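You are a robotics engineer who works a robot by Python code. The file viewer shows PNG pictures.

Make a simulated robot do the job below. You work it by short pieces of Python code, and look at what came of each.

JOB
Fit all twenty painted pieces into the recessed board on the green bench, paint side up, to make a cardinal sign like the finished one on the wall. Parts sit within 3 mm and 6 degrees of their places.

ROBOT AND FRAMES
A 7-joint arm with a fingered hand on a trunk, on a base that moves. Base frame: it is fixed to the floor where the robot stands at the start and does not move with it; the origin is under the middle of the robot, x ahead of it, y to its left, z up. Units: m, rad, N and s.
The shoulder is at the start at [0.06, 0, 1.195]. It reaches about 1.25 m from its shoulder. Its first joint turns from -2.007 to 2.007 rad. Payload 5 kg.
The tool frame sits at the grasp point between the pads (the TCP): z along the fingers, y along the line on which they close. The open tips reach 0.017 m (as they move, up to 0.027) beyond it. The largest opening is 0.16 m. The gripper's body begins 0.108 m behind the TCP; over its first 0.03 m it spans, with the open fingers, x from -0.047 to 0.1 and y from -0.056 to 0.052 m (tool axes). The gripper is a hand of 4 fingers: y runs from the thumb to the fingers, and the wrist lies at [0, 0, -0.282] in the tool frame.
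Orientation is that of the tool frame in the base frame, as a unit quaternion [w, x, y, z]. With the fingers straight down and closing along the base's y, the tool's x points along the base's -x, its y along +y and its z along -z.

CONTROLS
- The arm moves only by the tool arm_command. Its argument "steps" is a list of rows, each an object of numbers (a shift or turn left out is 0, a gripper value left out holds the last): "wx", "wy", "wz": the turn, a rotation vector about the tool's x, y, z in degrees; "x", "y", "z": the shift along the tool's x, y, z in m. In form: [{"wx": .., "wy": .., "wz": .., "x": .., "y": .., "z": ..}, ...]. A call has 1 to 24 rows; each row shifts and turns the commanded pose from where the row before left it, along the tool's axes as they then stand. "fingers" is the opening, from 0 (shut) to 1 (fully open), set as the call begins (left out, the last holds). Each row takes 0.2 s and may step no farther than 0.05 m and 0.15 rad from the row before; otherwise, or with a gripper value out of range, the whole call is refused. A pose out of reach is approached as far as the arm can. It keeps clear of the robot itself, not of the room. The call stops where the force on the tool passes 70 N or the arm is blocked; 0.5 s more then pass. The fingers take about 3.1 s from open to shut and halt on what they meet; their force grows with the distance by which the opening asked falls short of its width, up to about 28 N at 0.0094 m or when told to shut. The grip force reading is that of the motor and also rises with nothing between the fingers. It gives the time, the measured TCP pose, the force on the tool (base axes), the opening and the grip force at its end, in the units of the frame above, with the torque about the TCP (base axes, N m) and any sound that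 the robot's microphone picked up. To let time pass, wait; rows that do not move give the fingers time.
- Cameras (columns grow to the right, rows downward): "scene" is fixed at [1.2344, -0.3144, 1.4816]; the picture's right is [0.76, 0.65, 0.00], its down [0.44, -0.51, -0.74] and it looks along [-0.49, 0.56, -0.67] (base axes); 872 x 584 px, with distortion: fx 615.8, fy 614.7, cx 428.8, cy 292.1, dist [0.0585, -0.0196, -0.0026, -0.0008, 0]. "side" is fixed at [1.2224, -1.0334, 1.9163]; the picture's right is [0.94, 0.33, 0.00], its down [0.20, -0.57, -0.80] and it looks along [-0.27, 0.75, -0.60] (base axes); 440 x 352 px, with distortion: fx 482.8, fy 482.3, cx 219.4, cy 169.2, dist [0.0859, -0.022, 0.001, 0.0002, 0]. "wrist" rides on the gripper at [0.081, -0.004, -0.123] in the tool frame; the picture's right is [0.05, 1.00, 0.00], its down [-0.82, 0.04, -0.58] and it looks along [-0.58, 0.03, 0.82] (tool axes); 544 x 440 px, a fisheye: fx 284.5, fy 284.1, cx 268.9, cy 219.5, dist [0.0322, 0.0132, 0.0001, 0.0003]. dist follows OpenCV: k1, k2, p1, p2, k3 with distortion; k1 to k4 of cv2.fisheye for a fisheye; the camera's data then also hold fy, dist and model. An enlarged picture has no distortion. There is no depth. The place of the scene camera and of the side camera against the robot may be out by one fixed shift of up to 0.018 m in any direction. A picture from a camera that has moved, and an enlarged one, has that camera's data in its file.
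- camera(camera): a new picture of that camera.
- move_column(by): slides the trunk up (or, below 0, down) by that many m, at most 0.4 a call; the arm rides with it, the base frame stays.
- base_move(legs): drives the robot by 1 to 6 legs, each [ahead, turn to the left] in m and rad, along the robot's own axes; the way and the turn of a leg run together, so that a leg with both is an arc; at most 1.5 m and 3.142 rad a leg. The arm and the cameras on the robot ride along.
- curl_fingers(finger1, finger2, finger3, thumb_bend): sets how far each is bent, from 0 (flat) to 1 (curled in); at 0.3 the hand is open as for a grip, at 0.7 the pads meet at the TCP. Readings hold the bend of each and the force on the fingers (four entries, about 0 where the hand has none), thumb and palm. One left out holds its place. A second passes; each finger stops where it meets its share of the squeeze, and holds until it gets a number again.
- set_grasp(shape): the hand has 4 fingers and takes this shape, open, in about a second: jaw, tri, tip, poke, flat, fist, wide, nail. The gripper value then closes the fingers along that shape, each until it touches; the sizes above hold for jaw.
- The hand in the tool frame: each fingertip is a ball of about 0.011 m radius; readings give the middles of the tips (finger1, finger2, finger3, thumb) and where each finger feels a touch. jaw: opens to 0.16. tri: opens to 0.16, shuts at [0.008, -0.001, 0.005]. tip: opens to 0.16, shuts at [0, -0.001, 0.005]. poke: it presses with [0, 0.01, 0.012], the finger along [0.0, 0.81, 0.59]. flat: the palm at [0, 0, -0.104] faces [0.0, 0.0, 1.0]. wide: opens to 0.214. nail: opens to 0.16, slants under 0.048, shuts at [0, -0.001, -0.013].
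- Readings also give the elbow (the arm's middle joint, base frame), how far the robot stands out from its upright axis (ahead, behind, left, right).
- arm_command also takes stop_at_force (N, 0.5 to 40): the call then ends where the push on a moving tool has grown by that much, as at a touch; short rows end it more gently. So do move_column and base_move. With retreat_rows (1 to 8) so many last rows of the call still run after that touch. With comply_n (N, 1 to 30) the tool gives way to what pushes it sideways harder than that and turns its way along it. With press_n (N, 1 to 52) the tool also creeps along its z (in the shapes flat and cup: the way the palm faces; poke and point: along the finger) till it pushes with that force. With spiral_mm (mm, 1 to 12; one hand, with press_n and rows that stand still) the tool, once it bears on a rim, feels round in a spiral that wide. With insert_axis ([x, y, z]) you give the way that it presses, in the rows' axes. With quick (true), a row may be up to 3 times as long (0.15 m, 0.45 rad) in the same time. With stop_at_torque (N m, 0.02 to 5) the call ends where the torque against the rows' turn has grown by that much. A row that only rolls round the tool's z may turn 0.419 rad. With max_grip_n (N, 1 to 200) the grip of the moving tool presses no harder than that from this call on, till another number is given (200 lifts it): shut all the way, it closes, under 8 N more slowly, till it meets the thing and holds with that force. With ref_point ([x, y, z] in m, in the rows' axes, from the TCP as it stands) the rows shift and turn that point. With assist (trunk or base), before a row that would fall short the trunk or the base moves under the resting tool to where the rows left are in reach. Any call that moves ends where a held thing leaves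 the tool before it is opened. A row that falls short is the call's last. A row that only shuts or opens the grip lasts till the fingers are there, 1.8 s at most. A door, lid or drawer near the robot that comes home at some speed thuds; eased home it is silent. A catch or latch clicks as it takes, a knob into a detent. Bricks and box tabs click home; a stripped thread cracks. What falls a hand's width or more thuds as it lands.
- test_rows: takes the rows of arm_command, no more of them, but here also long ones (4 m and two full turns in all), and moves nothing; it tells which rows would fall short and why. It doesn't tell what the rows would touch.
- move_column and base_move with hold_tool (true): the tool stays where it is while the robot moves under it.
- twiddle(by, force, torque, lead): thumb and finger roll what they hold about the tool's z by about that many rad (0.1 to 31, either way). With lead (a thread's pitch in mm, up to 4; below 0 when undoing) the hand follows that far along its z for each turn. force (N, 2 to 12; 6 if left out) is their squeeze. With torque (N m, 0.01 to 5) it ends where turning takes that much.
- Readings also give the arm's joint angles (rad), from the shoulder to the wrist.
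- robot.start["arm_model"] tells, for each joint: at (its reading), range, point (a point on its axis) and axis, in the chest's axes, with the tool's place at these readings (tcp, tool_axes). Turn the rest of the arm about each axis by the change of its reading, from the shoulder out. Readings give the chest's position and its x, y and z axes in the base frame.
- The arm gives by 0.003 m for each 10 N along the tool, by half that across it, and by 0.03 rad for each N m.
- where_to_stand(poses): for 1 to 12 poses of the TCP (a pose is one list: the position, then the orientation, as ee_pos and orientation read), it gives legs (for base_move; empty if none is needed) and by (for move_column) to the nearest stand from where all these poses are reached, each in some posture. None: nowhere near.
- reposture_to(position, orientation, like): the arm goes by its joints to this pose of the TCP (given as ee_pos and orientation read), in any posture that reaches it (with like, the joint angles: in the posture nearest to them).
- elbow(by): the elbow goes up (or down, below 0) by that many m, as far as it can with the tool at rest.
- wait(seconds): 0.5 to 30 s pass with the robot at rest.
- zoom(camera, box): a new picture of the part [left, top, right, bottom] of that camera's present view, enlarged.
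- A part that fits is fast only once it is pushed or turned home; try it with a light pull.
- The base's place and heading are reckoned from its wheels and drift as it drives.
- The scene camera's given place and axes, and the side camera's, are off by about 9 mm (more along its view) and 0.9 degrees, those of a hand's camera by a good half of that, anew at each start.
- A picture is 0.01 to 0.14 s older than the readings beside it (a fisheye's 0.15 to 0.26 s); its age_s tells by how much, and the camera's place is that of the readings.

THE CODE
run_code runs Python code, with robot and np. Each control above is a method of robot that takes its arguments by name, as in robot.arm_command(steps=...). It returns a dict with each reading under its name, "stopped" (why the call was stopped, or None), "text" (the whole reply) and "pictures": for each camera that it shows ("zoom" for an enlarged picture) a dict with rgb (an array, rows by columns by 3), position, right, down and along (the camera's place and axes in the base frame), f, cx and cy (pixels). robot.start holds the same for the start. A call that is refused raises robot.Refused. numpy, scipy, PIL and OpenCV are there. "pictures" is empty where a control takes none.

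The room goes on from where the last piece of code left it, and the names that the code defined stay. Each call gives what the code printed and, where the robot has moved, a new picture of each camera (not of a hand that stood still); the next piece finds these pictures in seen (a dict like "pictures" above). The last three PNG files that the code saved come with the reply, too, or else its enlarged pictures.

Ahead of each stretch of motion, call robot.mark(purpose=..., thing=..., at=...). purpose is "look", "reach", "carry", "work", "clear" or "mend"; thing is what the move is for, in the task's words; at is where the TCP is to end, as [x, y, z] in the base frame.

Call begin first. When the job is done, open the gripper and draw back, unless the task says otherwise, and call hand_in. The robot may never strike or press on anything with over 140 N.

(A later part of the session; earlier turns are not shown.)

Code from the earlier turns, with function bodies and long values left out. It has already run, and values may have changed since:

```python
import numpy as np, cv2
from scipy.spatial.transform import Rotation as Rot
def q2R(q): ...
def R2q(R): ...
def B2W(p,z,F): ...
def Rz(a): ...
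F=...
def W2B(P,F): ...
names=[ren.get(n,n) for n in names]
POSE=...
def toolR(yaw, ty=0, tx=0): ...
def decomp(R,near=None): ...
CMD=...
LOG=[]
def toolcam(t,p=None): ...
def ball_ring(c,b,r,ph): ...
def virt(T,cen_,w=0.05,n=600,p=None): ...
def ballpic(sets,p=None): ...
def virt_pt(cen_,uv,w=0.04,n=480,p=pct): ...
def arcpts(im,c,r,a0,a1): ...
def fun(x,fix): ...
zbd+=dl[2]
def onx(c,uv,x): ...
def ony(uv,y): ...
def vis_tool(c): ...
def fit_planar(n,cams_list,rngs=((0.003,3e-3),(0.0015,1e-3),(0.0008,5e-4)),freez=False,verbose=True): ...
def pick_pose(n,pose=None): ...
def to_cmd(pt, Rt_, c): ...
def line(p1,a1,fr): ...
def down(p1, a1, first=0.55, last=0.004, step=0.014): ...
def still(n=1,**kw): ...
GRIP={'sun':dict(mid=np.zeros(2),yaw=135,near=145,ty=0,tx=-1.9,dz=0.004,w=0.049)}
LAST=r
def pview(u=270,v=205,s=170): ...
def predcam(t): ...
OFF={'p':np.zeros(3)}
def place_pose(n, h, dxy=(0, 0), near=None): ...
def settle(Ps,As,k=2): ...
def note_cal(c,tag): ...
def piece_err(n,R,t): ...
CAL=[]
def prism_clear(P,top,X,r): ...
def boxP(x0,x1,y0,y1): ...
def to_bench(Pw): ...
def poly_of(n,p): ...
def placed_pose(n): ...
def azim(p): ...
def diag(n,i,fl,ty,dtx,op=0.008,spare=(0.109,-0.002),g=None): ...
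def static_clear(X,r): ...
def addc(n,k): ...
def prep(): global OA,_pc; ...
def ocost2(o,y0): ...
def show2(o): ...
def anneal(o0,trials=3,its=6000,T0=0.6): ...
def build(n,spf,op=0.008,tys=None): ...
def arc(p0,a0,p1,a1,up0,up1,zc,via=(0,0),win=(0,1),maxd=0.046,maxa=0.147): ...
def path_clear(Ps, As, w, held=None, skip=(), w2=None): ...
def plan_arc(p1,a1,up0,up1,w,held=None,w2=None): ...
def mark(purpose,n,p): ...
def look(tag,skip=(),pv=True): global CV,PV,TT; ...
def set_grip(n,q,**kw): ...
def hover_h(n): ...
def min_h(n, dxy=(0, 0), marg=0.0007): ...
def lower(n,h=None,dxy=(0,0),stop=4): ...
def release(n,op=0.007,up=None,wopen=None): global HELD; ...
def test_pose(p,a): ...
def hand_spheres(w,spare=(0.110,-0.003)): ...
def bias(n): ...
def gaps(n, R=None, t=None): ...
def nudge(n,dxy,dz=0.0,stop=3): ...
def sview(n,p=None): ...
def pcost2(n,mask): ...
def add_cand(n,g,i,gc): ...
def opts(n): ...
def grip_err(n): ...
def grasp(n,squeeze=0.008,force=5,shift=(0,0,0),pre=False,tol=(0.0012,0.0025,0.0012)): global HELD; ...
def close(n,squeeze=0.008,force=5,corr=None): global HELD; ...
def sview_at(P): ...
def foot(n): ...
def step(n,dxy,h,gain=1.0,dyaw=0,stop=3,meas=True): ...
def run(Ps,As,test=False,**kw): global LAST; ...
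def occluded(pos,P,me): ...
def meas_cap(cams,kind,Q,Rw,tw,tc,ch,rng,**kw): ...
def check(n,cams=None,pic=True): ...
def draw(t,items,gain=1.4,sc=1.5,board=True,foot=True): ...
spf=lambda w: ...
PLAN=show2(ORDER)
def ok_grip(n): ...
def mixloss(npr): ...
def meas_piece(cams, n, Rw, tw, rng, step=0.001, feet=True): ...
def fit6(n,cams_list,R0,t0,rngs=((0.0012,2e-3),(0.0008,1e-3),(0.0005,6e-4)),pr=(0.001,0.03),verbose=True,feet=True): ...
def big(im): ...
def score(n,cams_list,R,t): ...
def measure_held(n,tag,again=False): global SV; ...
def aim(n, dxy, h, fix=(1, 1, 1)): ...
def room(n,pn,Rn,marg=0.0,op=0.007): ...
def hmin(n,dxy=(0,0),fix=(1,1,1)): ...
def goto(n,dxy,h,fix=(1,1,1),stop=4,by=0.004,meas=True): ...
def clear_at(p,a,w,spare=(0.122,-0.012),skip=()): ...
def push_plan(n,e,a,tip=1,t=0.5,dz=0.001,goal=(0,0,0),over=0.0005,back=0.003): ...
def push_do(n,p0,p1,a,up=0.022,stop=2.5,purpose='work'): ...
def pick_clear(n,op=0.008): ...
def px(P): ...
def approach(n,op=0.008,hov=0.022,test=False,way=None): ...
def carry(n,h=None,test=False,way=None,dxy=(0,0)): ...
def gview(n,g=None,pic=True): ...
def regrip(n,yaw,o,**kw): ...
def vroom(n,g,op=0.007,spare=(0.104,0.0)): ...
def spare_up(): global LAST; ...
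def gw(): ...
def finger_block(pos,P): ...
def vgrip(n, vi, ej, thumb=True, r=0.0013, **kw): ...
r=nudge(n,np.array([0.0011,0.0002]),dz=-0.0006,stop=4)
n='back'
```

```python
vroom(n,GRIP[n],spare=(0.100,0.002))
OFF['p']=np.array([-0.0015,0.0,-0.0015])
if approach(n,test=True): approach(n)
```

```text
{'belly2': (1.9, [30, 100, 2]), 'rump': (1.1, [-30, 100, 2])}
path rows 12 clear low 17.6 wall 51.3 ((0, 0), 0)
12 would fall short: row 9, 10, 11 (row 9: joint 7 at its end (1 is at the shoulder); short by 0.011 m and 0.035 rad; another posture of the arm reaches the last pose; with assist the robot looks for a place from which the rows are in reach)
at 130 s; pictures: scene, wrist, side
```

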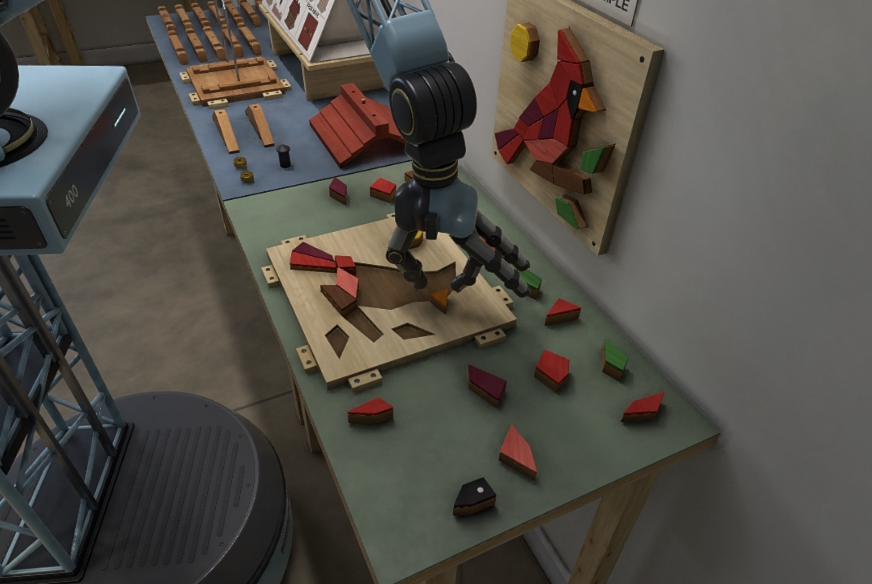

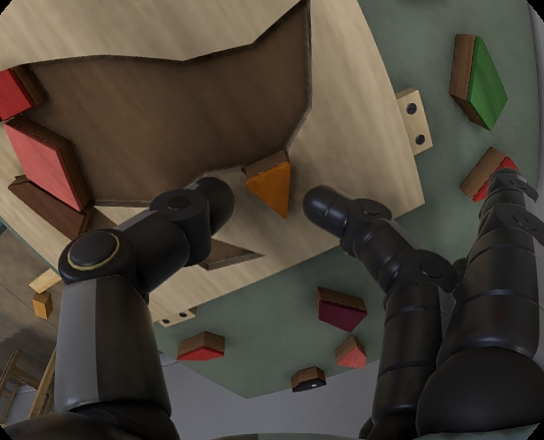

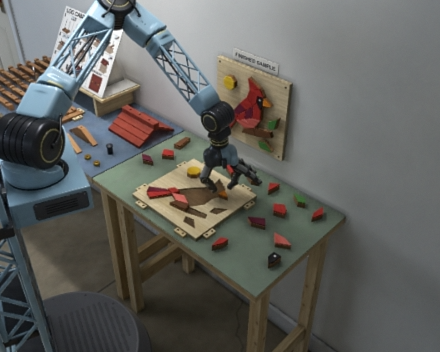

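```python
AM=robot.start['arm_model']; print({k:LAST[k] for k in LAST if 'chest' in k or 'elbow' in k})
for row in LOG[-3:]: print(type(row), row if not isinstance(row,dict) else list(row)[:30])
```

```text
{'elbow': [0.4214, 0.2801, 1.4267], 'chest position': [0.3438, -0.2078, 1.1961], 'chest axes': [[0.7009, 0.7132, 0.0], [-0.7132, 0.7009, -0.0001], [-0.0001, 0.0001, 1.0]]}
<class 'tuple'> (array([0.79237813, 0.22791399, 0.83819583]), array([57.57488314, -0.31401266, -3.51367916]), {'stopped': None, 'text': "t: 127.1\nee_pos: [0.7925, 0.2281, 0.8397]\norientation: [0.014, 0.473, 0.881, 0.029]\nft_force: [0.2, -0.3, 0.2]\nmean force: [0.01, -0.05, 0.14]\nwrist_torque: [-0.02, -0.02, -0.02]\ngrip_width: 0.0214\ngripper_force: 4.8\nshape: tip\nbend: [0.23, 0.65, 0.22, 0.65]\nfinger forces: [0.1, 4.4, 0.0, 0.1, 4.3, 0.0]\nfingertips: [[0.0298, 0.1002, 0.0021], [0.0003, 0.0206, 0.0057], [-0.0291, 0.101, 0.002], [-0.0002, -0.0234, 0.0035]]\ntouch: [-, [0.0, 0.0133, 0.0062], -, [-0.0008, -0.0127, 0.0054]]\njoint angles: [-0.77, 1.075, -1.004, 2.103, -1.726, -0.829, 2.199]\nelbow: [0.4266, 0.2856, 1.4132]\njoints allow a turn about the tool's z of: [0.698, -5.934]\ntrunk travel left (down, up): [-0.55, 0.44]\nrobot x, y, heading: [0.3439, -0.2074, 0.797]\nstands out: [0.744, 0.31, 0.38, 0.35]\nchest position: [0.3438, -0.2076, 1.1961]\nchest axes: [[0.7009, 0.7133, -0.0001], [-0.7133, 0.7009, -0.0002], [0.0, 0.0002, 1.0]]", 't': 127.1, 'ee_pos': [0.7925, 0.2281, 0.8397], 'orientation': [0.014, 0.473, 0.881, 0.029], 'ft_force': [0.2, -0.3, 0.2], 'mean force': [0.01, -0.05, 0.14], 'wrist_torque': [-0.02, -0.02, -0.02], 'grip_width': 0.0214, 'gripper_force': 4.8, 'shape': 'tip', 'bend': [0.23, 0.65, 0.22, 0.65], 'finger forces': [0.1, 4.4, 0.0, 0.1, 4.3, 0.0], 'fingertips': [[0.0298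, 0.1002, 0.0021], [0.0003, 0.0206, 0.0057], [-0.0291, 0.101, 0.002], [-0.0002, -0.0234, 0.0035]], 'touch': [None, [0.0, 0.0133, 0.0062], None, [-0.0008, -0.0127, 0.0054]], 'joint angles': [-0.77, 1.075, -1.004, 2.103, -1.726, -0.829, 2.199], 'elbow': [0.4266, 0.2856, 1.4132], "joints allow a turn about the tool's z of": [0.698, -5.934], 'trunk travel left (down, up)': [-0.55, 0.44], 'robot x, y, heading': [0.3439, -0.2074, 0.797], 'stands out': [0.744, 0.31, 0.38, 0.35], 'chest position': [0.3438, -0.2076, 1.1961], 'chest axes': [[0.7009, 0.7133, -0.0001], [-0.7133, 0.7009, -0.0002], [0.0, 0.0002, 1.0]]})
<class 'tuple'> (array([0.79497487, 0.22760221, 0.83759583]), array([57.57488314, -0.31401266, -3.51367916]), {'stopped': None, 'text': "t: 128.1\nee_pos: [0.7943, 0.2269, 0.8378]\norientation: [0.014, 0.472, 0.881, 0.027]\nft_force: [0.0, 0.0, 0.0]\nmean force: [-0.07, -0.27, 0.82]\nwrist_torque: [0.01, -0.01, 0.0]\ngrip_width: 0.0214\ngripper_force: 5.2\nshape: tip\nbend: [0.23, 0.65, 0.22, 0.65]\nfinger forces: [0.1, 4.4, 0.0, 0.0, 4.5, 0.0]\nfingertips: [[0.0298, 0.1002, 0.0021], [0.0003, 0.0206, 0.0057], [-0.0291, 0.101, 0.002], [-0.0002, -0.0234, 0.0035]]\ntouch: [-, [-0.0005, 0.0135, 0.0065], -, [-0.0021, -0.0129, 0.0045]]\njoint angles: [-0.764, 1.079, -1.002, 2.1, -1.726, -0.831, 2.197]\nelbow: [0.4281, 0.2878, 1.41]\njoints allow a turn about the tool's z of: [0.698, -5.934]\ntrunk travel left (down, up): [-0.55, 0.44]\nrobot x, y, heading: [0.3439, -0.2074, 0.797]\nstands out: [0.746, 0.31, 0.379, 0.35]\nchest position: [0.3438, -0.2077, 1.1961]\nchest axes: [[0.7009, 0.7133, -0.0001], [-0.7133, 0.7009, -0.0002], [-0.0001, 0.0002, 1.0]]", 't': 128.1, 'ee_pos': [0.7943, 0.2269, 0.8378], 'orientation': [0.014, 0.472, 0.881, 0.027], 'ft_force': [0.0, 0.0, 0.0],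 'mean force': [-0.07, -0.27, 0.82], 'wrist_torque': [0.01, -0.01, 0.0], 'grip_width': 0.0214, 'gripper_force': 5.2, 'shape': 'tip', 'bend': [0.23, 0.65, 0.22, 0.65], 'finger forces': [0.1, 4.4, 0.0, 0.0, 4.5, 0.0], 'fingertips': [[0.0298, 0.1002, 0.0021], [0.0003, 0.0206, 0.0057], [-0.0291, 0.101, 0.002], [-0.0002, -0.0234, 0.0035]], 'touch': [None, [-0.0005, 0.0135, 0.0065], None, [-0.0021, -0.0129, 0.0045]], 'joint angles': [-0.764, 1.079, -1.002, 2.1, -1.726, -0.831, 2.197], 'elbow': [0.4281, 0.2878, 1.41], "joints allow a turn about the tool's z of": [0.698, -5.934], 'trunk travel left (down, up)': [-0.55, 0.44], 'robot x, y, heading': [0.3439, -0.2074, 0.797], 'stands out': [0.746, 0.31, 0.379, 0.35], 'chest position': [0.3438, -0.2077, 1.1961], 'chest axes': [[0.7009, 0.7133, -0.0001], [-0.7133, 0.7009, -0.0002], [-0.0001, 0.0002, 1.0]]})
<class 'tuple'> (array([0.79497487, 0.22760221, 0.86222488]), array([57.57488314, -0.31401266, -3.51367916]), {'stopped': None, 'text': "t: 130.4\nee_pos: [0.7936, 0.2272, 0.8626]\norientation: [0.013, 0.472, 0.881, 0.028]\nft_force: [0.0, -0.9, -1.0]\nwrist_torque: [0.04, -0.01, 0.01]\ngrip_width: 0.0326\ngripper_force: 0.1\nshape: tip\nbend: [0.02, 0.62, 0.01, 0.62]\nfinger forces: [0.0, 0.0, 0.0, 0.1, 0.0, 0.0]\nfingertips: [[0.0293, 0.1241, -0.0136], [0.0, 0.0274, 0.0071], [-0.0301, 0.1253, -0.0151], [0.0004, -0.0294, 0.0037]]\njoint angles: [-0.785, 1.045, -1.038, 2.108, -1.773, -0.846, 2.225]\nelbow: [0.4214, 0.2801, 1.4267]\njoints allow a turn about the tool's z of: [0.698, -5.934]\ntrunk travel left (down, up): [-0.55, 0.44]\nrobot x, y, heading: [0.3439, -0.2074, 0.797]\nstands out: [0.769, 0.31, 0.38, 0.35]\nchest position: [0.3438, -0.2078, 1.1961]\nchest axes: [[0.7009, 0.7132, 0.0], [-0.7132, 0.7009, -0.0001], [-0.0001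, 0.0001, 1.0]]", 't': 130.4, 'ee_pos': [0.7936, 0.2272, 0.8626], 'orientation': [0.013, 0.472, 0.881, 0.028], 'ft_force': [0.0, -0.9, -1.0], 'wrist_torque': [0.04, -0.01, 0.01], 'grip_width': 0.0326, 'gripper_force': 0.1, 'shape': 'tip', 'bend': [0.02, 0.62, 0.01, 0.62], 'finger forces': [0.0, 0.0, 0.0, 0.1, 0.0, 0.0], 'fingertips': [[0.0293, 0.1241, -0.0136], [0.0, 0.0274, 0.0071], [-0.0301, 0.1253, -0.0151], [0.0004, -0.0294, 0.0037]], 'joint angles': [-0.785, 1.045, -1.038, 2.108, -1.773, -0.846, 2.225], 'elbow': [0.4214, 0.2801, 1.4267], "joints allow a turn about the tool's z of": [0.698, -5.934], 'trunk travel left (down, up)': [-0.55, 0.44], 'robot x, y, heading': [0.3439, -0.2074, 0.797], 'stands out': [0.769, 0.31, 0.38, 0.35], 'chest position': [0.3438, -0.2078, 1.1961], 'chest axes': [[0.7009, 0.7132, 0.0], [-0.7132, 0.7009, -0.0001], [-0.0001, 0.0001, 1.0]]})
at 130 s; pictures: none, as the robot has not moved
```

```python
code='''
AM=robot.start['arm_model']; QA=np.array(AM['at']); QP=np.array(AM['point']); QX=np.array(AM['axis']); QX/=np.linalg.norm(QX,axis=1,keepdims=True); QR=np.array(AM['range'])
def fk(q):
    Rc=np.array(LAST['chest axes']).T; R=Rc.copy(); t=np.array(LAST['chest position']); pts=[];axs=[]
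    for i in range(7):
        pts.append(R@QP[i]+t); axs.append(R@QX[i]); Ri=Rot.from_rotvec(QX[i]*(q[i]-QA[i])).as_matrix(); t=t+R@(QP[i]-Ri@QP[i]); R=R@Ri
    p=R@np.array(AM['tcp'])+t; pts=np.array(pts); axs=np.array(axs)
    return p,R@np.array(AM['tool_axes']).T,pts,np.vstack([np.cross(axs,p-pts).T,axs.T])
def ik(p,R,q,it=30):
    q=np.array(q,float)
    for i in range(it):
        p0,R0,_,J=fk(q); e=np.r_[p-p0,Rot.from_matrix(R@R0.T).as_rotvec()]
        if np.abs(e).max()<1e-5: break
        d=J.T@np.linalg.solve(J@J.T+1e-6*np.eye(6),e); q+=d*min(1,0.3/np.abs(d).max())
    return q
def selfmotion(p,R,q,sg=1,n=12,ds=0.05,k=5):
    q=ik(p,R,q); v0=np.array([0,0,sg,0,0,0,0.]); out=[]
    for i in range(n*k):
        if i%k==0: out.append(q.copy())
        v=np.linalg.svd(fk(q)[3])[2][-1]; v*=np.sign(v@v0); v0=v; q=ik(p,R,q+ds*v)
    return out
'''
exec(code); open('lib.py','a').write(code)
np.set_printoptions(linewidth=200,suppress=True)
q=np.array(LAST['joint angles']); p,R,pts,J=fk(q); print(p,LAST['ee_pos'],pts[3])
print('here'); 
for x in selfmotion(p,R,q): print(x.round(2),to_bench(fk(x)[2][3:4]).round(2))
g=GRIP[n]; pt,at=pick_pose(n); p1=pt+[0,0,0.022]
Ps,As=arc(CMD['p'],CMD['a'],p1,at,0,0.008,0.9)
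for P_,A_ in zip(Ps,As): q=ik(P_,toolR(*A_),q); print('path',q.round(2))
for x in selfmotion(p1,toolR(*at),q,n=16): print(x.round(2),to_bench(fk(x)[2][3:4]).round(2))
last=None
for c,a,r in LOG:
    q_=np.array(r['joint angles'])
    if last is None or np.abs(q_-last).max()>0.2: print(r['t'],W2B(c,F).round(2),a.round(0),q_,round(r['elbow'][2],2))
    last=q_
```

```text
[0.79443051 0.22627443 0.86322005] [0.7936, 0.2272, 0.8626] [0.41928337 0.27791041 1.42778319]
here
[-0.78  1.04 -1.04  2.11 -1.77 -0.85  2.22] [[-0.28 -0.05  0.63]]
[-0.7   0.94 -0.91  2.11 -1.87 -0.72  2.27] [[-0.24 -0.06  0.67]]
[-0.61  0.86 -0.78  2.11 -1.98 -0.61  2.34] [[-0.2  -0.07  0.7 ]]
[-0.51  0.8  -0.65  2.11 -2.11 -0.51  2.43] [[-0.16 -0.09  0.72]]
[-0.41  0.75 -0.53  2.11 -2.25 -0.44  2.54] [[-0.13 -0.1   0.74]]
[-0.32  0.72 -0.42  2.11 -2.4  -0.39  2.66] [[-0.1  -0.11  0.75]]
[-0.24  0.7  -0.32  2.11 -2.56 -0.35  2.8 ] [[-0.08 -0.12  0.75]]
[-0.16  0.68 -0.22  2.11 -2.72 -0.32  2.94] [[-0.06 -0.13  0.76]]
[-0.09  0.68 -0.14  2.11 -2.88 -0.31  3.09] [[-0.04 -0.13  0.76]]
[-0.02  0.67 -0.06  2.11 -3.05 -0.3   3.24] [[-0.02 -0.14  0.76]]
[ 0.05  0.67  0.02  2.11 -3.22 -0.3   3.39] [[ 0.   -0.15  0.76]]
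[ 0.11  0.67  0.1   2.11 -3.39 -0.31  3.55] [[ 0.02 -0.16  0.76]]
path [-0.81  1.04 -1.05  2.11 -1.79 -0.85  2.27]
path [-0.87  1.02 -1.06  2.12 -1.81 -0.86  2.34]
path [-0.96  1.01 -1.08  2.14 -1.83 -0.86  2.46]
path [-1.04  1.   -1.08  2.14 -1.84 -0.86  2.58]
path [-1.13  1.01 -1.09  2.14 -1.85 -0.86  2.7 ]
path [-1.2   1.01 -1.09  2.12 -1.86 -0.87  2.82]
path [-1.27  1.03 -1.08  2.1  -1.87 -0.87  2.95]
path [-1.33  1.05 -1.07  2.07 -1.87 -0.88  3.07]
path [-1.37  1.07 -1.06  2.04 -1.87 -0.89  3.15]
path [-1.38  1.09 -1.05  2.03 -1.86 -0.89  3.19]
path [-1.38  1.1  -1.04  2.02 -1.85 -0.88  3.2 ]
path [-1.37  1.1  -1.03  2.02 -1.84 -0.88  3.19]
[-1.37  1.1  -1.03  2.02 -1.84 -0.88  3.19] [[-0.5  -0.19  0.6 ]]
[-1.29  1.   -0.9   2.02 -1.95 -0.76  3.25] [[-0.46 -0.18  0.64]]
[-1.2   0.92 -0.78  2.02 -2.07 -0.65  3.33] [[-0.43 -0.17  0.67]]
[-1.11  0.86 -0.65  2.02 -2.2  -0.56  3.42] [[-0.39 -0.16  0.7 ]]
[-1.02  0.82 -0.53  2.02 -2.35 -0.5   3.53] [[-0.36 -0.15  0.71]]
[-0.94  0.78 -0.42  2.02 -2.5  -0.45  3.66] [[-0.33 -0.14  0.72]]
[-0.85  0.76 -0.32  2.02 -2.66 -0.41  3.79] [[-0.3  -0.13  0.73]]
[-0.77  0.75 -0.22  2.02 -2.82 -0.39  3.93] [[-0.27 -0.12  0.74]]
[-0.7   0.74 -0.13  2.02 -2.99 -0.38  4.08] [[-0.25 -0.12  0.74]]
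[-0.62  0.73 -0.04  2.02 -3.15 -0.37  4.22] [[-0.23 -0.11  0.74]]
[-0.55  0.73  0.05  2.02 -3.32 -0.38  4.37] [[-0.21 -0.11  0.74]]
[-0.47  0.74  0.15  2.02 -3.48 -0.39  4.51] [[-0.18 -0.1   0.74]]
[-0.39  0.75  0.24  2.02 -3.64 -0.42  4.65] [[-0.16 -0.1   0.73]]
[-0.31  0.77  0.35  2.02 -3.8  -0.45  4.78] [[-0.13 -0.09  0.73]]
[-0.21  0.8   0.47  2.02 -3.95 -0.51  4.91] [[-0.1  -0.08  0.72]]
[-0.12  0.84  0.59  2.02 -4.09 -0.57  5.01] [[-0.06 -0.08  0.7 ]]
11.5 [0.38 0.12] [145.   0.   0.] [ 0.504  0.946  0.225  1.422 -0.258  0.801 -1.511] 1.45
19.1 [-0.09  0.08] [135.   0.  -2.] [-0.147  0.689  0.131  2.128 -0.175  0.311 -0.731] 1.55
25.6 [-0.28 -0.06] [109.   0.  -4.] [-0.73   0.609 -0.019  2.428  0.126  0.042 -0.093] 1.58
30.6 [-0.11 -0.08] [129.  -0.  -3.] [-0.185  0.593  0.08   2.522  0.012 -0.009 -0.791] 1.58
39.5 [ 0.3  -0.08] [222.   0.  -1.] [ 0.881  0.81   0.473  2.    -0.71   0.532 -2.553] 1.51
47.8 [-0.08 -0.09] [67.  0. -1.] [-0.272  0.555 -0.056  2.531  0.478  0.042 -0.215] 1.59
57.5 [-0.2   0.02] [225.   0.  -3.] [-0.148  0.695  0.368  2.241 -0.653  0.333 -1.648] 1.55
67.7 [-0.06 -0.04] [-21.   0.  -3.] [-0.686  0.663 -0.522  2.391  0.993  0.312  0.866] 1.57
79.8 [-0.11  0.23] [-14. -32.  -3.] [-0.243  0.799  0.187  2.086  0.824 -0.421  0.927] 1.51
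85.6 [ 0.01 -0.08] [-73. -33.  -3.] [-0.197  0.719  0.178  2.553  1.211 -0.717  1.63 ] 1.54
96.7 [-0.21  0.2 ] [154.  25.  -2.] [-0.908  0.822 -0.41   2.042 -0.651 -0.04  -0.131] 1.51
103.1 [-0.01 -0.06] [242.  25.  -2.] [-0.44   0.815 -0.731  2.391 -1.649 -0.948 -1.426] 1.51
111.9 [-0.23 -0.13] [273.   0.  -3.] [-1.002  0.611 -0.4    2.546 -1.88  -0.25  -1.   ] 1.58
117.7 [-0.2  -0.13] [248.  -0.  -4.] [-0.848  0.667 -0.332  2.545 -1.639 -0.234 -0.906] 1.56
125.5 [0.08 0.06] [58. -0. -4.] [-0.78   1.059 -1.025  2.103 -1.754 -0.841  2.21 ] 1.42
at 130 s; pictures: none, as the robot has not moved
```

```python
def jpath(q0,q1,w=0.034,k=21,show=True):
    S=hand_spheres(w,(0.124,-0.013)); out=[]
    for f in np.linspace(0,1,k):
        p,R,pts,_=fk(q0+f*(q1-q0)); X=to_bench(p+S[:,:3]@R.T); c,cw=static_clear(X,S[:,3]); m=c.min()
        for nn in names: m=min(m,prism_clear(poly_of(nn,POSE[nn]),POSE[nn][3]+0.017,X,S[:,3]).min())
        out.append((m,cw.min()))
        if show: print(round(f,2),to_bench(p[None])[0].round(3),'tilt',round(np.degrees(np.arccos(-R[2,2]))),'clear',round(m*1000),'wall',round(cw.min()*1000),'lowest',round((X[:,2]-S[:,3]).min()*1000))
    return np.min(out,0)
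q0=np.array(LAST['joint angles'])
for hov in (0.03,):
    p1=pt+[0,0,hov]
    qs=selfmotion(p1,toolR(*at),np.array([-0.6,0.73,0,2.02,0,0.38,1.15]),n=4,sg=-1)[::-1]+selfmotion(p1,toolR(*at),np.array([-0.6,0.73,0,2.02,0,0.38,1.15]),n=4)[1:]
    for q1 in qs: print(q1.round(2),jpath(q0,q1,show=False).round(3))
jpath(q0,qs[3])
```

```text
[-0.84  0.74 -0.31  2.02  0.44  0.42  0.68] [ 0.007 -0.029]
[-0.76  0.73 -0.21  2.02  0.28  0.4   0.82] [ 0.003 -0.024]
[-0.69  0.72 -0.11  2.02  0.12  0.39  0.97] [-0.003 -0.019]
[-0.61  0.72 -0.02  2.02 -0.05  0.39  1.11] [-0.009 -0.013]
[-0.53  0.72  0.07  2.02 -0.21  0.39  1.26] [-0.013 -0.012]
[-0.45  0.73  0.17  2.02 -0.37  0.41  1.4 ] [-0.024  0.003]
[-0.37  0.74  0.28  2.02 -0.53  0.44  1.53] [-0.038  0.015]
0.0 [0.081 0.058 0.064] tilt 4 clear 16 wall 70 lowest 43
0.05 [0.072 0.082 0.056] tilt 7 clear 8 wall 47 lowest 33
0.1 [0.063 0.105 0.049] tilt 11 clear 14 wall 37 lowest 24
0.15 [0.054 0.125 0.044] tilt 14 clear 6 wall 20 lowest 18
0.2 [0.044 0.143 0.041] tilt 17 clear -2 wall 6 lowest 13
0.25 [0.034 0.159 0.038] tilt 20 clear -5 wall -1 lowest 9
0.3 [0.024 0.172 0.037] tilt 22 clear -7 wall -11 lowest 6
0.35 [0.014 0.182 0.035] tilt 24 clear -3 wall -12 lowest 4
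0.4 [0.002 0.19  0.035] tilt 25 clear 2 wall -12 lowest 3
0.45 [-0.01   0.195  0.034] tilt 26 clear 2 wall -13 lowest 2
0.5 [-0.023  0.198  0.034] tilt 26 clear 2 wall -13 lowest 2
0.55 [-0.038  0.198  0.033] tilt 25 clear 1 wall -13 lowest 1
0.6 [-0.054  0.196  0.033] tilt 25 clear -4 wall -13 lowest 1
0.65 [-0.073  0.191  0.033] tilt 23 clear -7 wall -12 lowest 2
0.7 [-0.093  0.185  0.033] tilt 22 clear -9 wall -12 lowest 3
0.75 [-0.116  0.176  0.034] tilt 19 clear -6 wall -4 lowest 4
0.8 [-0.14   0.165  0.035] tilt 17 clear -7 wall -1 lowest 7
0.85 [-0.167  0.153  0.038] tilt 14 clear 10 wall 13 lowest 11
0.9 [-0.196  0.139  0.042] tilt 10 clear 8 wall 29 lowest 17
0.95 [-0.228  0.123  0.048] tilt 6 clear 3 wall 43 lowest 26
1.0 [-0.261  0.106  0.056] tilt 2 clear 16 wall 41 lowest 36
at 130 s; pictures: none, as the robot has not moved
```

```python
pA=B2W(np.array([0.03,-0.015]),zbd+0.10,F); aA=np.array([56.,0,-3])
s=np.array([0.12,0.35,0.62,0.86,1])[:,None]; c=CMD['p']+[0,0,0.045]
Ps=(1-s)**2*CMD['p']+2*s*(1-s)*c+s*s*pA; As=CMD['a']+s*(aA-CMD['a'])
print(np.linalg.norm(np.diff(np.vstack([CMD['p'],Ps]),axis=0),axis=1).round(3),path_clear(Ps,As,0.033))
qA=np.array(LAST['joint angles'])
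for P_,A_ in zip(Ps,As): qA=ik(P_,toolR(*A_),qA)
pB=B2W(np.array([-0.245,0.03]),zbd+0.085,F); aB=at.copy()
qB=ik(pB,toolR(*aB),np.array([-0.6,0.65,0,2.2,0,0.25,1.15])); print(qA.round(2),qB.round(2)); jpath(qA,qB,k=11)
run(Ps,As,test=True)
```

```text
[0.01  0.019 0.028 0.033 0.024] (np.float64(0.034277505751119604), np.float64(0.08736363703688459), np.float64(0.08736363703688459))
[-0.95  0.91 -1.15  2.32 -1.83 -0.82  2.25] [-0.62  0.55 -0.03  2.22 -0.05  0.35  1.12]
0.0 [ 0.03  -0.015  0.117] tilt 3 clear 67 wall 145 lowest 96
0.1 [0.018 0.027 0.1  ] tilt 10 clear 60 wall 105 lowest 76
0.2 [0.005 0.062 0.09 ] tilt 15 clear 46 wall 74 lowest 63
0.3 [-0.01   0.088  0.083] tilt 19 clear 36 wall 52 lowest 54
0.4 [-0.026  0.105  0.08 ] tilt 22 clear 20 wall 42 lowest 50
0.5 [-0.046  0.113  0.078] tilt 23 clear 12 wall 37 lowest 47
0.6 [-0.071  0.111  0.077] tilt 22 clear 10 wall 40 lowest 47
0.7 [-0.103  0.101  0.078] tilt 20 clear 13 wall 48 lowest 49
0.8 [-0.142  0.083  0.081] tilt 15 clear 34 wall 64 lowest 54
0.9 [-0.19   0.059  0.088] tilt 9 clear 56 wall 86 lowest 64
1.0 [-0.245  0.03   0.102] tilt 2 clear 59 wall 113 lowest 82
5 every row is in reach
at 130 s; pictures: scene, wrist, side
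```

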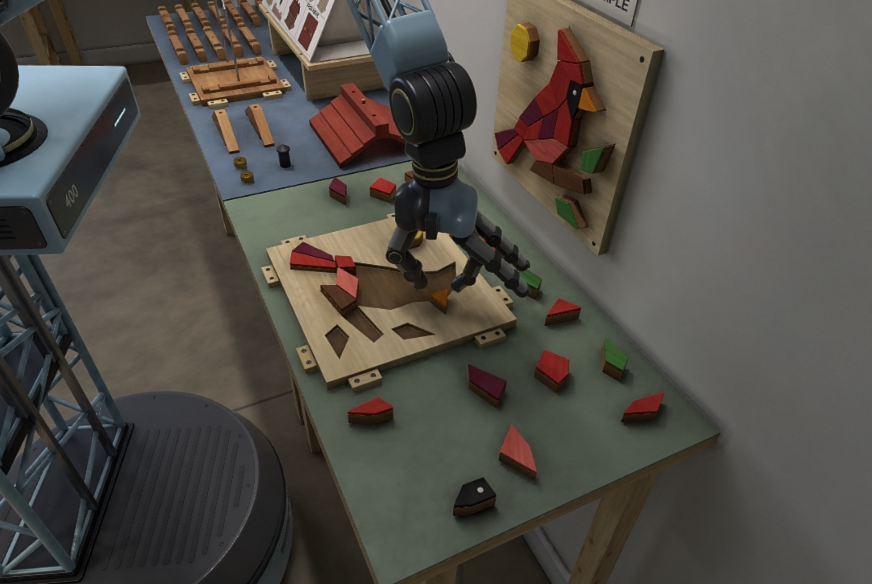

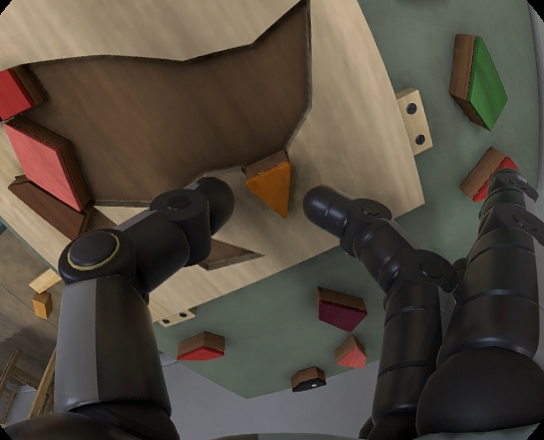

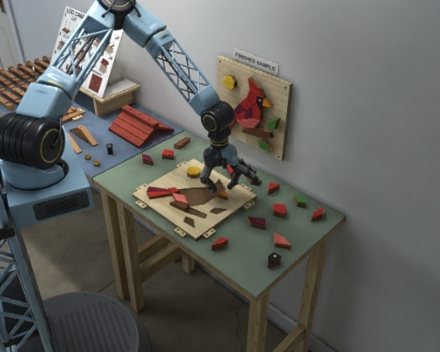

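```python
pA=B2W(np.array([0.02,-0.04]),zbd+0.135,F); aA=np.array([56.,0,-3])
s=np.array([0.1,0.3,0.52,0.72,0.9,1])[:,None]; c=CMD['p']+[0,0,0.06]
Ps=(1-s)**2*CMD['p']+2*s*(1-s)*c+s*s*pA; As=CMD['a']+s*(aA-CMD['a'])
if run(Ps,As,test=True):
    mark('reach',n,pt); run(Ps,As,fingers=(GRIP[n]['w']+0.008)/0.16)
    qA=np.array(LAST['joint angles']); pB=B2W(np.array([-0.245,0.015]),zbd+0.115,F)
    qs=selfmotion(pB,toolR(*aB),np.array([-0.6,0.55,0,2.2,0,0.3,1.15]),n=3,sg=-1)[::-1]+selfmotion(pB,toolR(*aB),np.array([-0.6,0.55,0,2.2,0,0.3,1.15]),n=3)[1:]
    for q1 in qs: print(q1.round(2),jpath(qA,q1,w=0.052,show=False).round(3))
    jpath(qA,qs[2],w=0.052,k=11)
```

```text
6 every row is in reach

t 132.1 F [-0.7, -0.1, 0.5] w 0.0506 ff [0.0, 0.0, 0.0, 0.0, 0.1, 0.1] bend [0.02, 0.57, 0.01, 0.57] q [-1.035, 0.834, -1.244, 2.382, -1.904, -0.829, 2.264] err [0.4 0.3 1.6] trunk -0.55
[-0.83  0.49 -0.26  2.26  0.24  0.4   0.86] [0.058 0.04 ]
[-0.73  0.48 -0.14  2.26  0.09  0.39  0.99] [0.048 0.043]
[-0.63  0.48 -0.03  2.26 -0.05  0.39  1.13] [0.038 0.049]
[-0.52  0.48  0.09  2.26 -0.19  0.39  1.26] [0.026 0.056]
[-0.42  0.49  0.21  2.26 -0.33  0.41  1.39] [0.015 0.064]
0.0 [ 0.021 -0.041  0.154] tilt 3 clear 102 wall 171 lowest 133
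0.1 [0.011 0.004 0.136] tilt 10 clear 80 wall 128 lowest 110
0.2 [0.    0.042 0.124] tilt 16 clear 80 wall 94 lowest 94
0.3 [-0.012  0.071  0.117] tilt 20 clear 59 wall 70 lowest 85
0.4 [-0.027  0.09   0.113] tilt 23 clear 44 wall 55 lowest 79
0.5 [-0.045  0.098  0.11 ] tilt 24 clear 39 wall 49 lowest 75
0.6 [-0.069  0.098  0.109] tilt 23 clear 38 wall 51 lowest 74
0.7 [-0.101  0.088  0.109] tilt 20 clear 42 wall 61 lowest 76
0.8 [-0.14   0.07   0.111] tilt 16 clear 65 wall 78 lowest 81
0.9 [-0.188  0.045  0.118] tilt 10 clear 76 wall 100 lowest 92
1.0 [-0.245  0.015  0.132] tilt 2 clear 91 wall 128 lowest 112
at 132 s; pictures: scene, wrist, side
```

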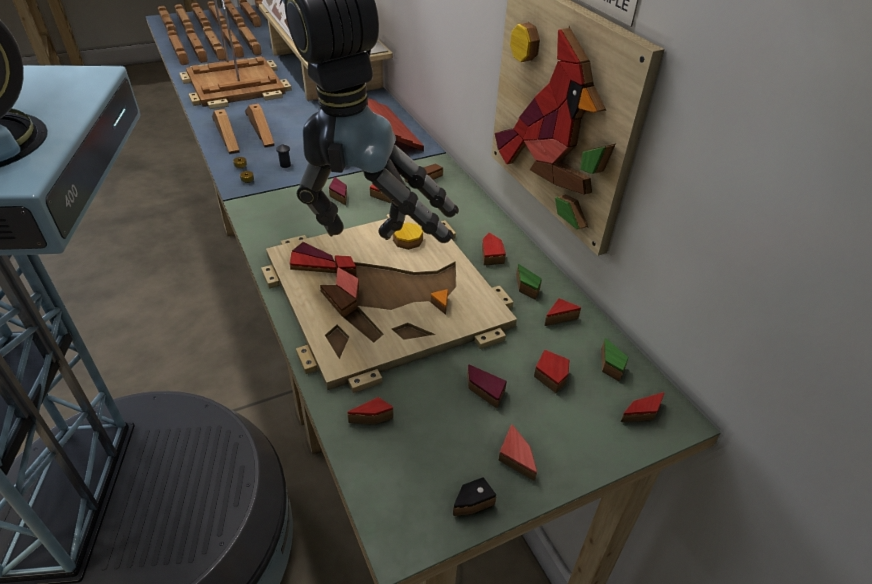

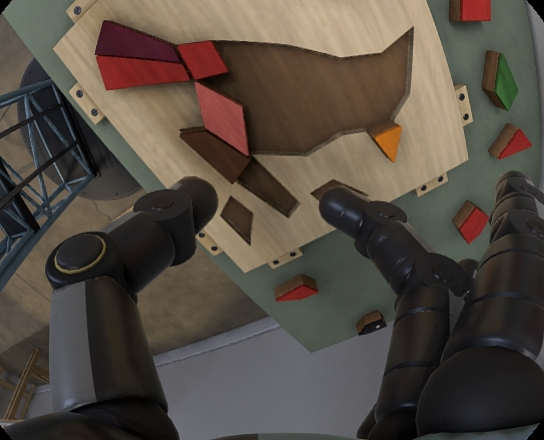

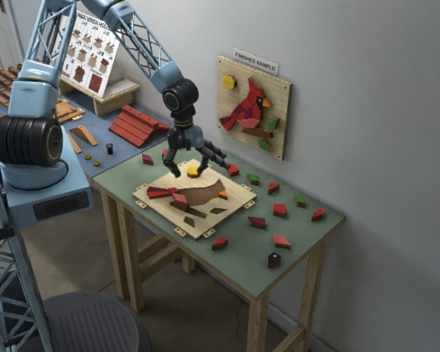

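```python
like=(qs[1]+qs[2])/2
r=robot.reposture_to(position=[float(v) for v in pB],orientation=[float(v) for v in R2q(toolR(*aB))],like=[float(v) for v in like])
LAST=r; LASTR=q2R(r['orientation']); CMD['p']=pB.copy(); CMD['a']=aB.copy(); print(r['text']); print((np.array(r['ee_pos'])-pB)*1000,decomp(LASTR,aB[0])-aB)
```

```text
t: 136.8
ee_pos: [0.479, 0.3206, 0.9301]
orientation: [0.013, 0.585, 0.811, 0.016]
ft_force: [0.7, 0.3, 1.4]
wrist_torque: [0.0, 0.0, -0.01]
grip_width: 0.0511
gripper_force: 0.0
shape: tip
bend: [0.01, 0.57, 0.01, 0.57]
finger forces: [0.0, 0.0, 0.1, 0.0, 0.0, 0.0]
fingertips: [[0.0297, 0.1251, -0.0148], [0.0002, 0.0364, 0.0072], [-0.0301, 0.1253, -0.0151], [-0.0002, -0.0388, 0.0035]]
joint angles: [-0.682, 0.478, -0.087, 2.262, 0.007, 0.386, 1.073]
elbow: [0.413, 0.1048, 1.6201]
trunk travel left (down, up): [-0.55, 0.44]
robot x, y, heading: [0.3439, -0.2074, 0.797]
stands out: [0.613, 0.31, 0.377, 0.35]
chest position: [0.344, -0.2077, 1.1959]
chest axes: [[0.7009, 0.7133, -0.0002], [-0.7133, 0.7009, -0.0001], [0.0001, 0.0002, 1.0]]
[-0.2141143   0.74189476 -0.78347044] [ 0.07695791  0.13562653 -0.30545013]
at 137 s; pictures: scene, wrist, side
```

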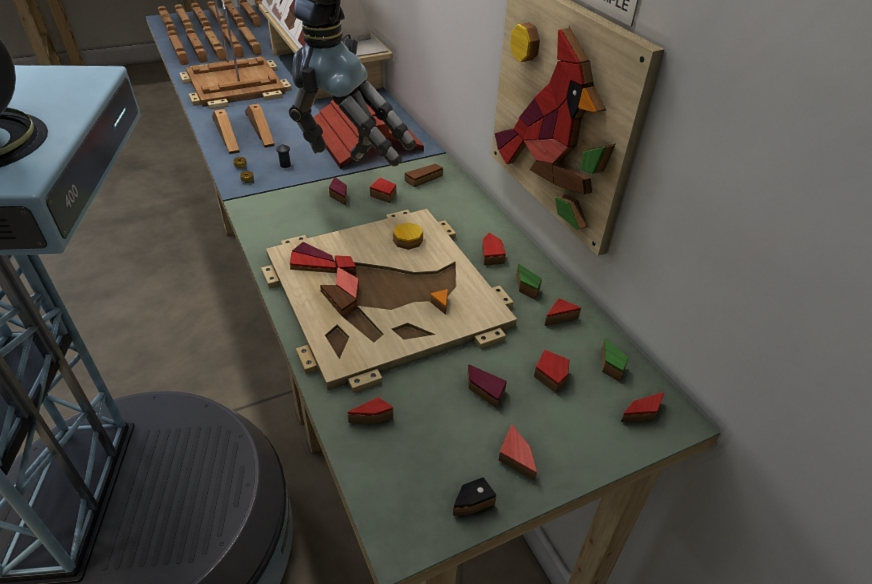

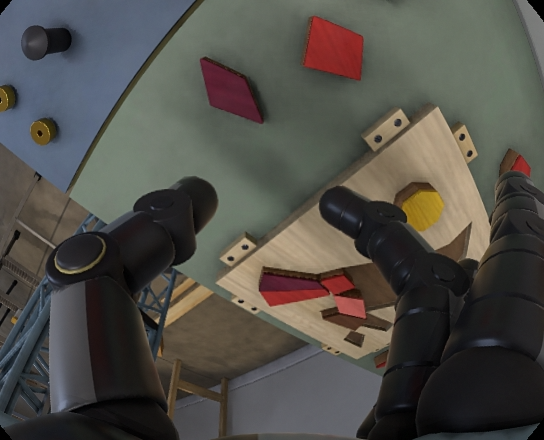

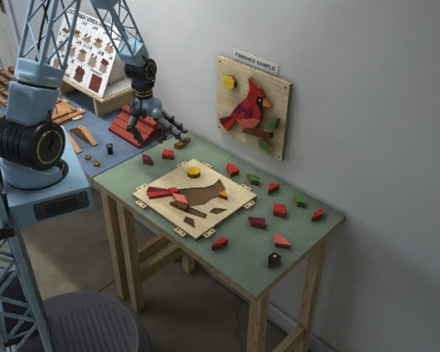

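```python
OFF['p']=np.array([-0.001,-0.001,-0.0015]); way=((0,0),(0,1),-0.04)
if approach(n,test=True,way=way): approach(n,way=way)
```

```text
7 [0.0297 0.0513 0.0513]
7 every row is in reach

7 [0.0297 0.0513 0.0513]
t 138.7 F [-1.2, 0.4, 0.6] w 0.0511 ff [0.1, 0.0, 0.1, 0.0, 0.1, 0.1] bend [0.01, 0.57, 0.01, 0.57] q [-0.639, 0.731, -0.061, 2.019, 0.03, 0.375, 1.04] err [-0.3  0.5 -0.4] trunk -0.55
locate [-0.4  3.6 -0.5 -8.   4.2  1.1] {'branchR': (38, 0.11), 'wingP2': (11, 1.36), 'board': (45, 0.19)}
back hover vis-cmd [-1.77  1.67 -1.58] [0.07 0.36 0.37]
back moved mm [-0.36  0.48  0.43] deg -0.01 edges [[20, 24, 23, 28]] res 0.13
at 139 s; pictures: scene, wrist, side, a.png
```

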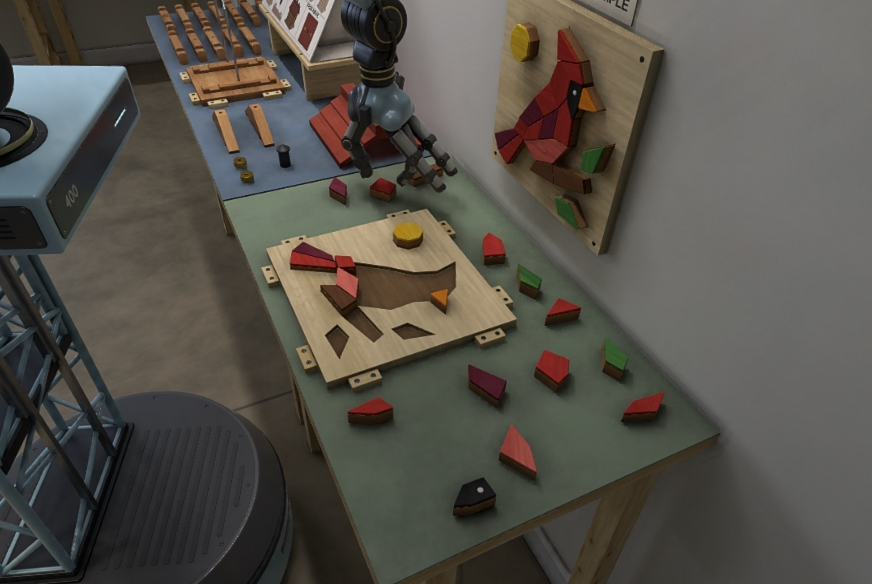

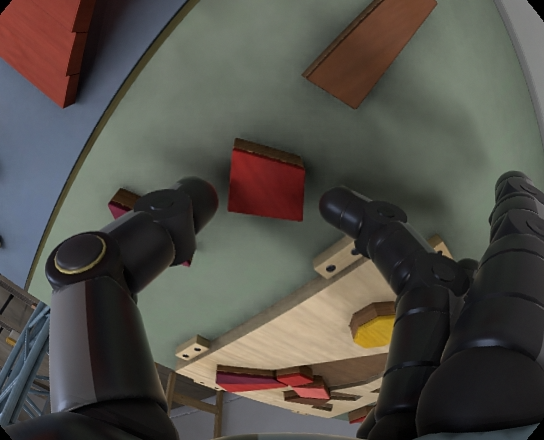

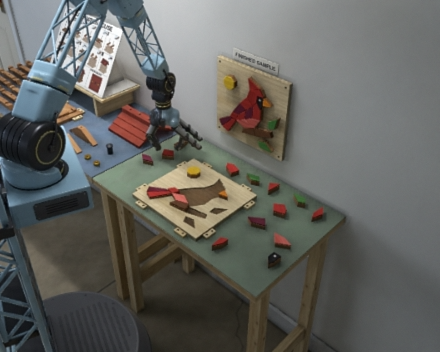

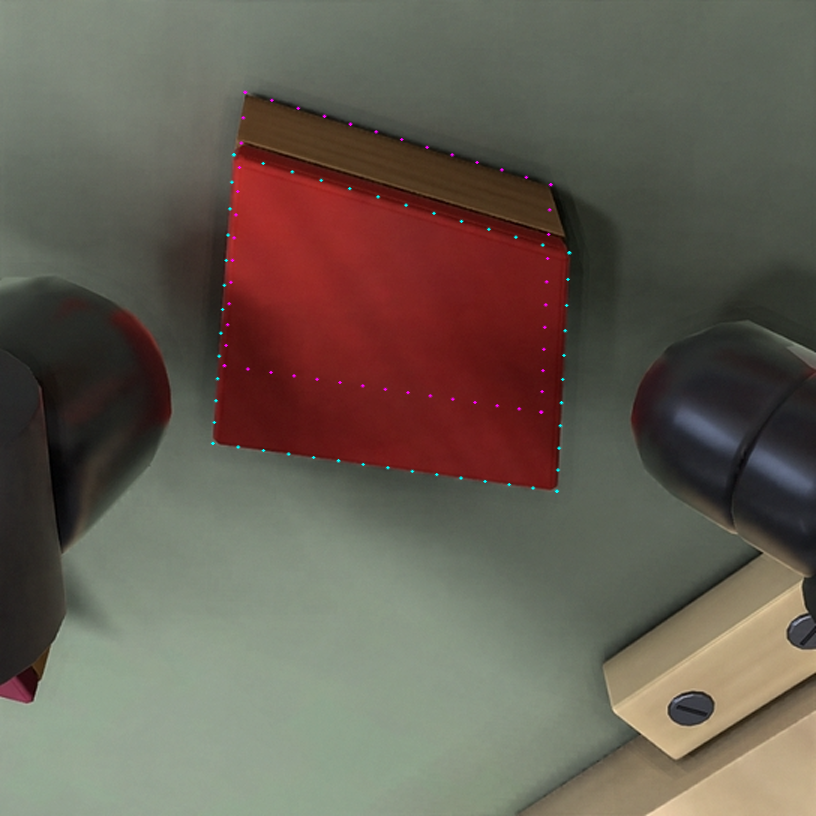

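```python
grasp(n)
if ok_grip(n):
    OFF['p']=np.array([-0.002,-0.0005,-0.0012]); d=(0.0008,-0.0008)
    if carry(n,test=True,dxy=d): carry(n,dxy=d); hmin(n); print(bias(n))
```

```text
step mm [  0.6  -2.1 -21.5]
t 140.1 F [-0.7, 0.2, -0.2] w 0.0511 ff [0.0, 0.1, 0.1, 0.0, 0.1, 0.0] bend [0.01, 0.57, 0.01, 0.57] q [-0.644, 0.766, -0.065, 2.019, 0.03, 0.332, 1.044] err [-0.4  0.3  0.2] trunk -0.55
t 141.4 F [0.6, -0.6, 0.2] w 0.0394 ff [0.0, 4.0, 0.1, 0.0, 4.0, 0.2] bend [0.14, 0.61, 0.14, 0.6] q [-0.644, 0.766, -0.065, 2.021, 0.03, 0.332, 1.042] err [-0.2  0.2  0.1] trunk -0.55
bend [0.14, 0.61, 0.14, 0.6] [[0.0301, 0.1112, -0.0041], [-0.0004, 0.0286, 0.006], [-0.0305, 0.1114, -0.0042], [0.0005, -0.0329, 0.0045]] [None, [-0.0011, 0.0209, 0.0062], None, [-0.0011, -0.023, 0.0052]]
locate [ 0.7  1.3  0.3 -9.6  4.2  2.7] {'branchR': (38, 0.2), 'wingP2': (13, 0.22), 'board': (21, 0.41)}
back grip vis-cmd [-1.41  1.9  -0.7 ] [0.17 0.45 0.4 ]
back moved mm [0.47 0.12 0.36] deg 0.14 edges [[14, 24, 16, 28]] res 0.13
back fit6 mm [ 0.04 -0.16 -0.29] deg [-0.23 -0.11  0.11] [{f0: (15, 0.07), f2: (18, 0.04), f3: (41, -0.0), n1: (36, 0.03), b1: (36, -0.05)}]
balls in piece frame mm [[-15.5, -24.8, -0.7], [19.7, 25.6, -1.3]]
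grip error mm (x side, y along pinch, z down) [ 0.33 -0.02 -0.52] deg [-0.04  0.08  0.03]
path rows 27 clear low 25.9 wall 45.6 ((0, 0), 0)
27 every row is in reach

path rows 27 clear low 25.9 wall 45.6 ((0, 0), 0)
t 147.8 F [-0.8, -0.4, 0.1] w 0.0394 ff [0.0, 4.0, 0.0, 0.1, 4.0, 0.0] bend [0.22, 0.61, 0.22, 0.6] q [0.525, 0.831, 0.728, 2.18, -1.059, 0.588, -1.887] err [ 1.  -0.2 -0.2] trunk -0.55
locate [ 1.4  1.4 -0.5  1.6  3.1 -1.6] {'leafD': (15, 0.14), 'board': (296, 0.13)}
back over vis-cmd [-0.91  1.14 -1.42] [-0.09  0.17 -0.1 ]
starts [(190, 0), (188, -4), (188, 4), (49, 99)]
back fit6 mm [-0.15  0.11 -0.28] deg [-0.05  0.05  0.01] [{f0: (15, 0.05), f2: (18, 0.12), f3: (41, 0.02), n1: (36, 0.0), b1: (36, -0.0)}, {f0: (13, -0.0), f3: (41, -0.08), n1: (36, -0.01), n2: (10, -0.04), b1: (6, 0.01), b2: (21, -0.01)}]
back off mm top [-0.69  2.17] bottom [0.09 1.38] over floor 11.88 tilt/yaw [-1.99 -1.97  0.11]
in-hand drift mm [-2.08  0.14  0.74] deg [-0.44  2.93 -0.1 ]
gaps {'wall': -0.37}
hand touches at foot height {'belly2': (2.4, [30, 100, 2]), 'rump': (0.4, [-30, 100, 2])}
[-0.70305215  0.62422267]
at 148 s; pictures: scene, wrist, side, a.png
```

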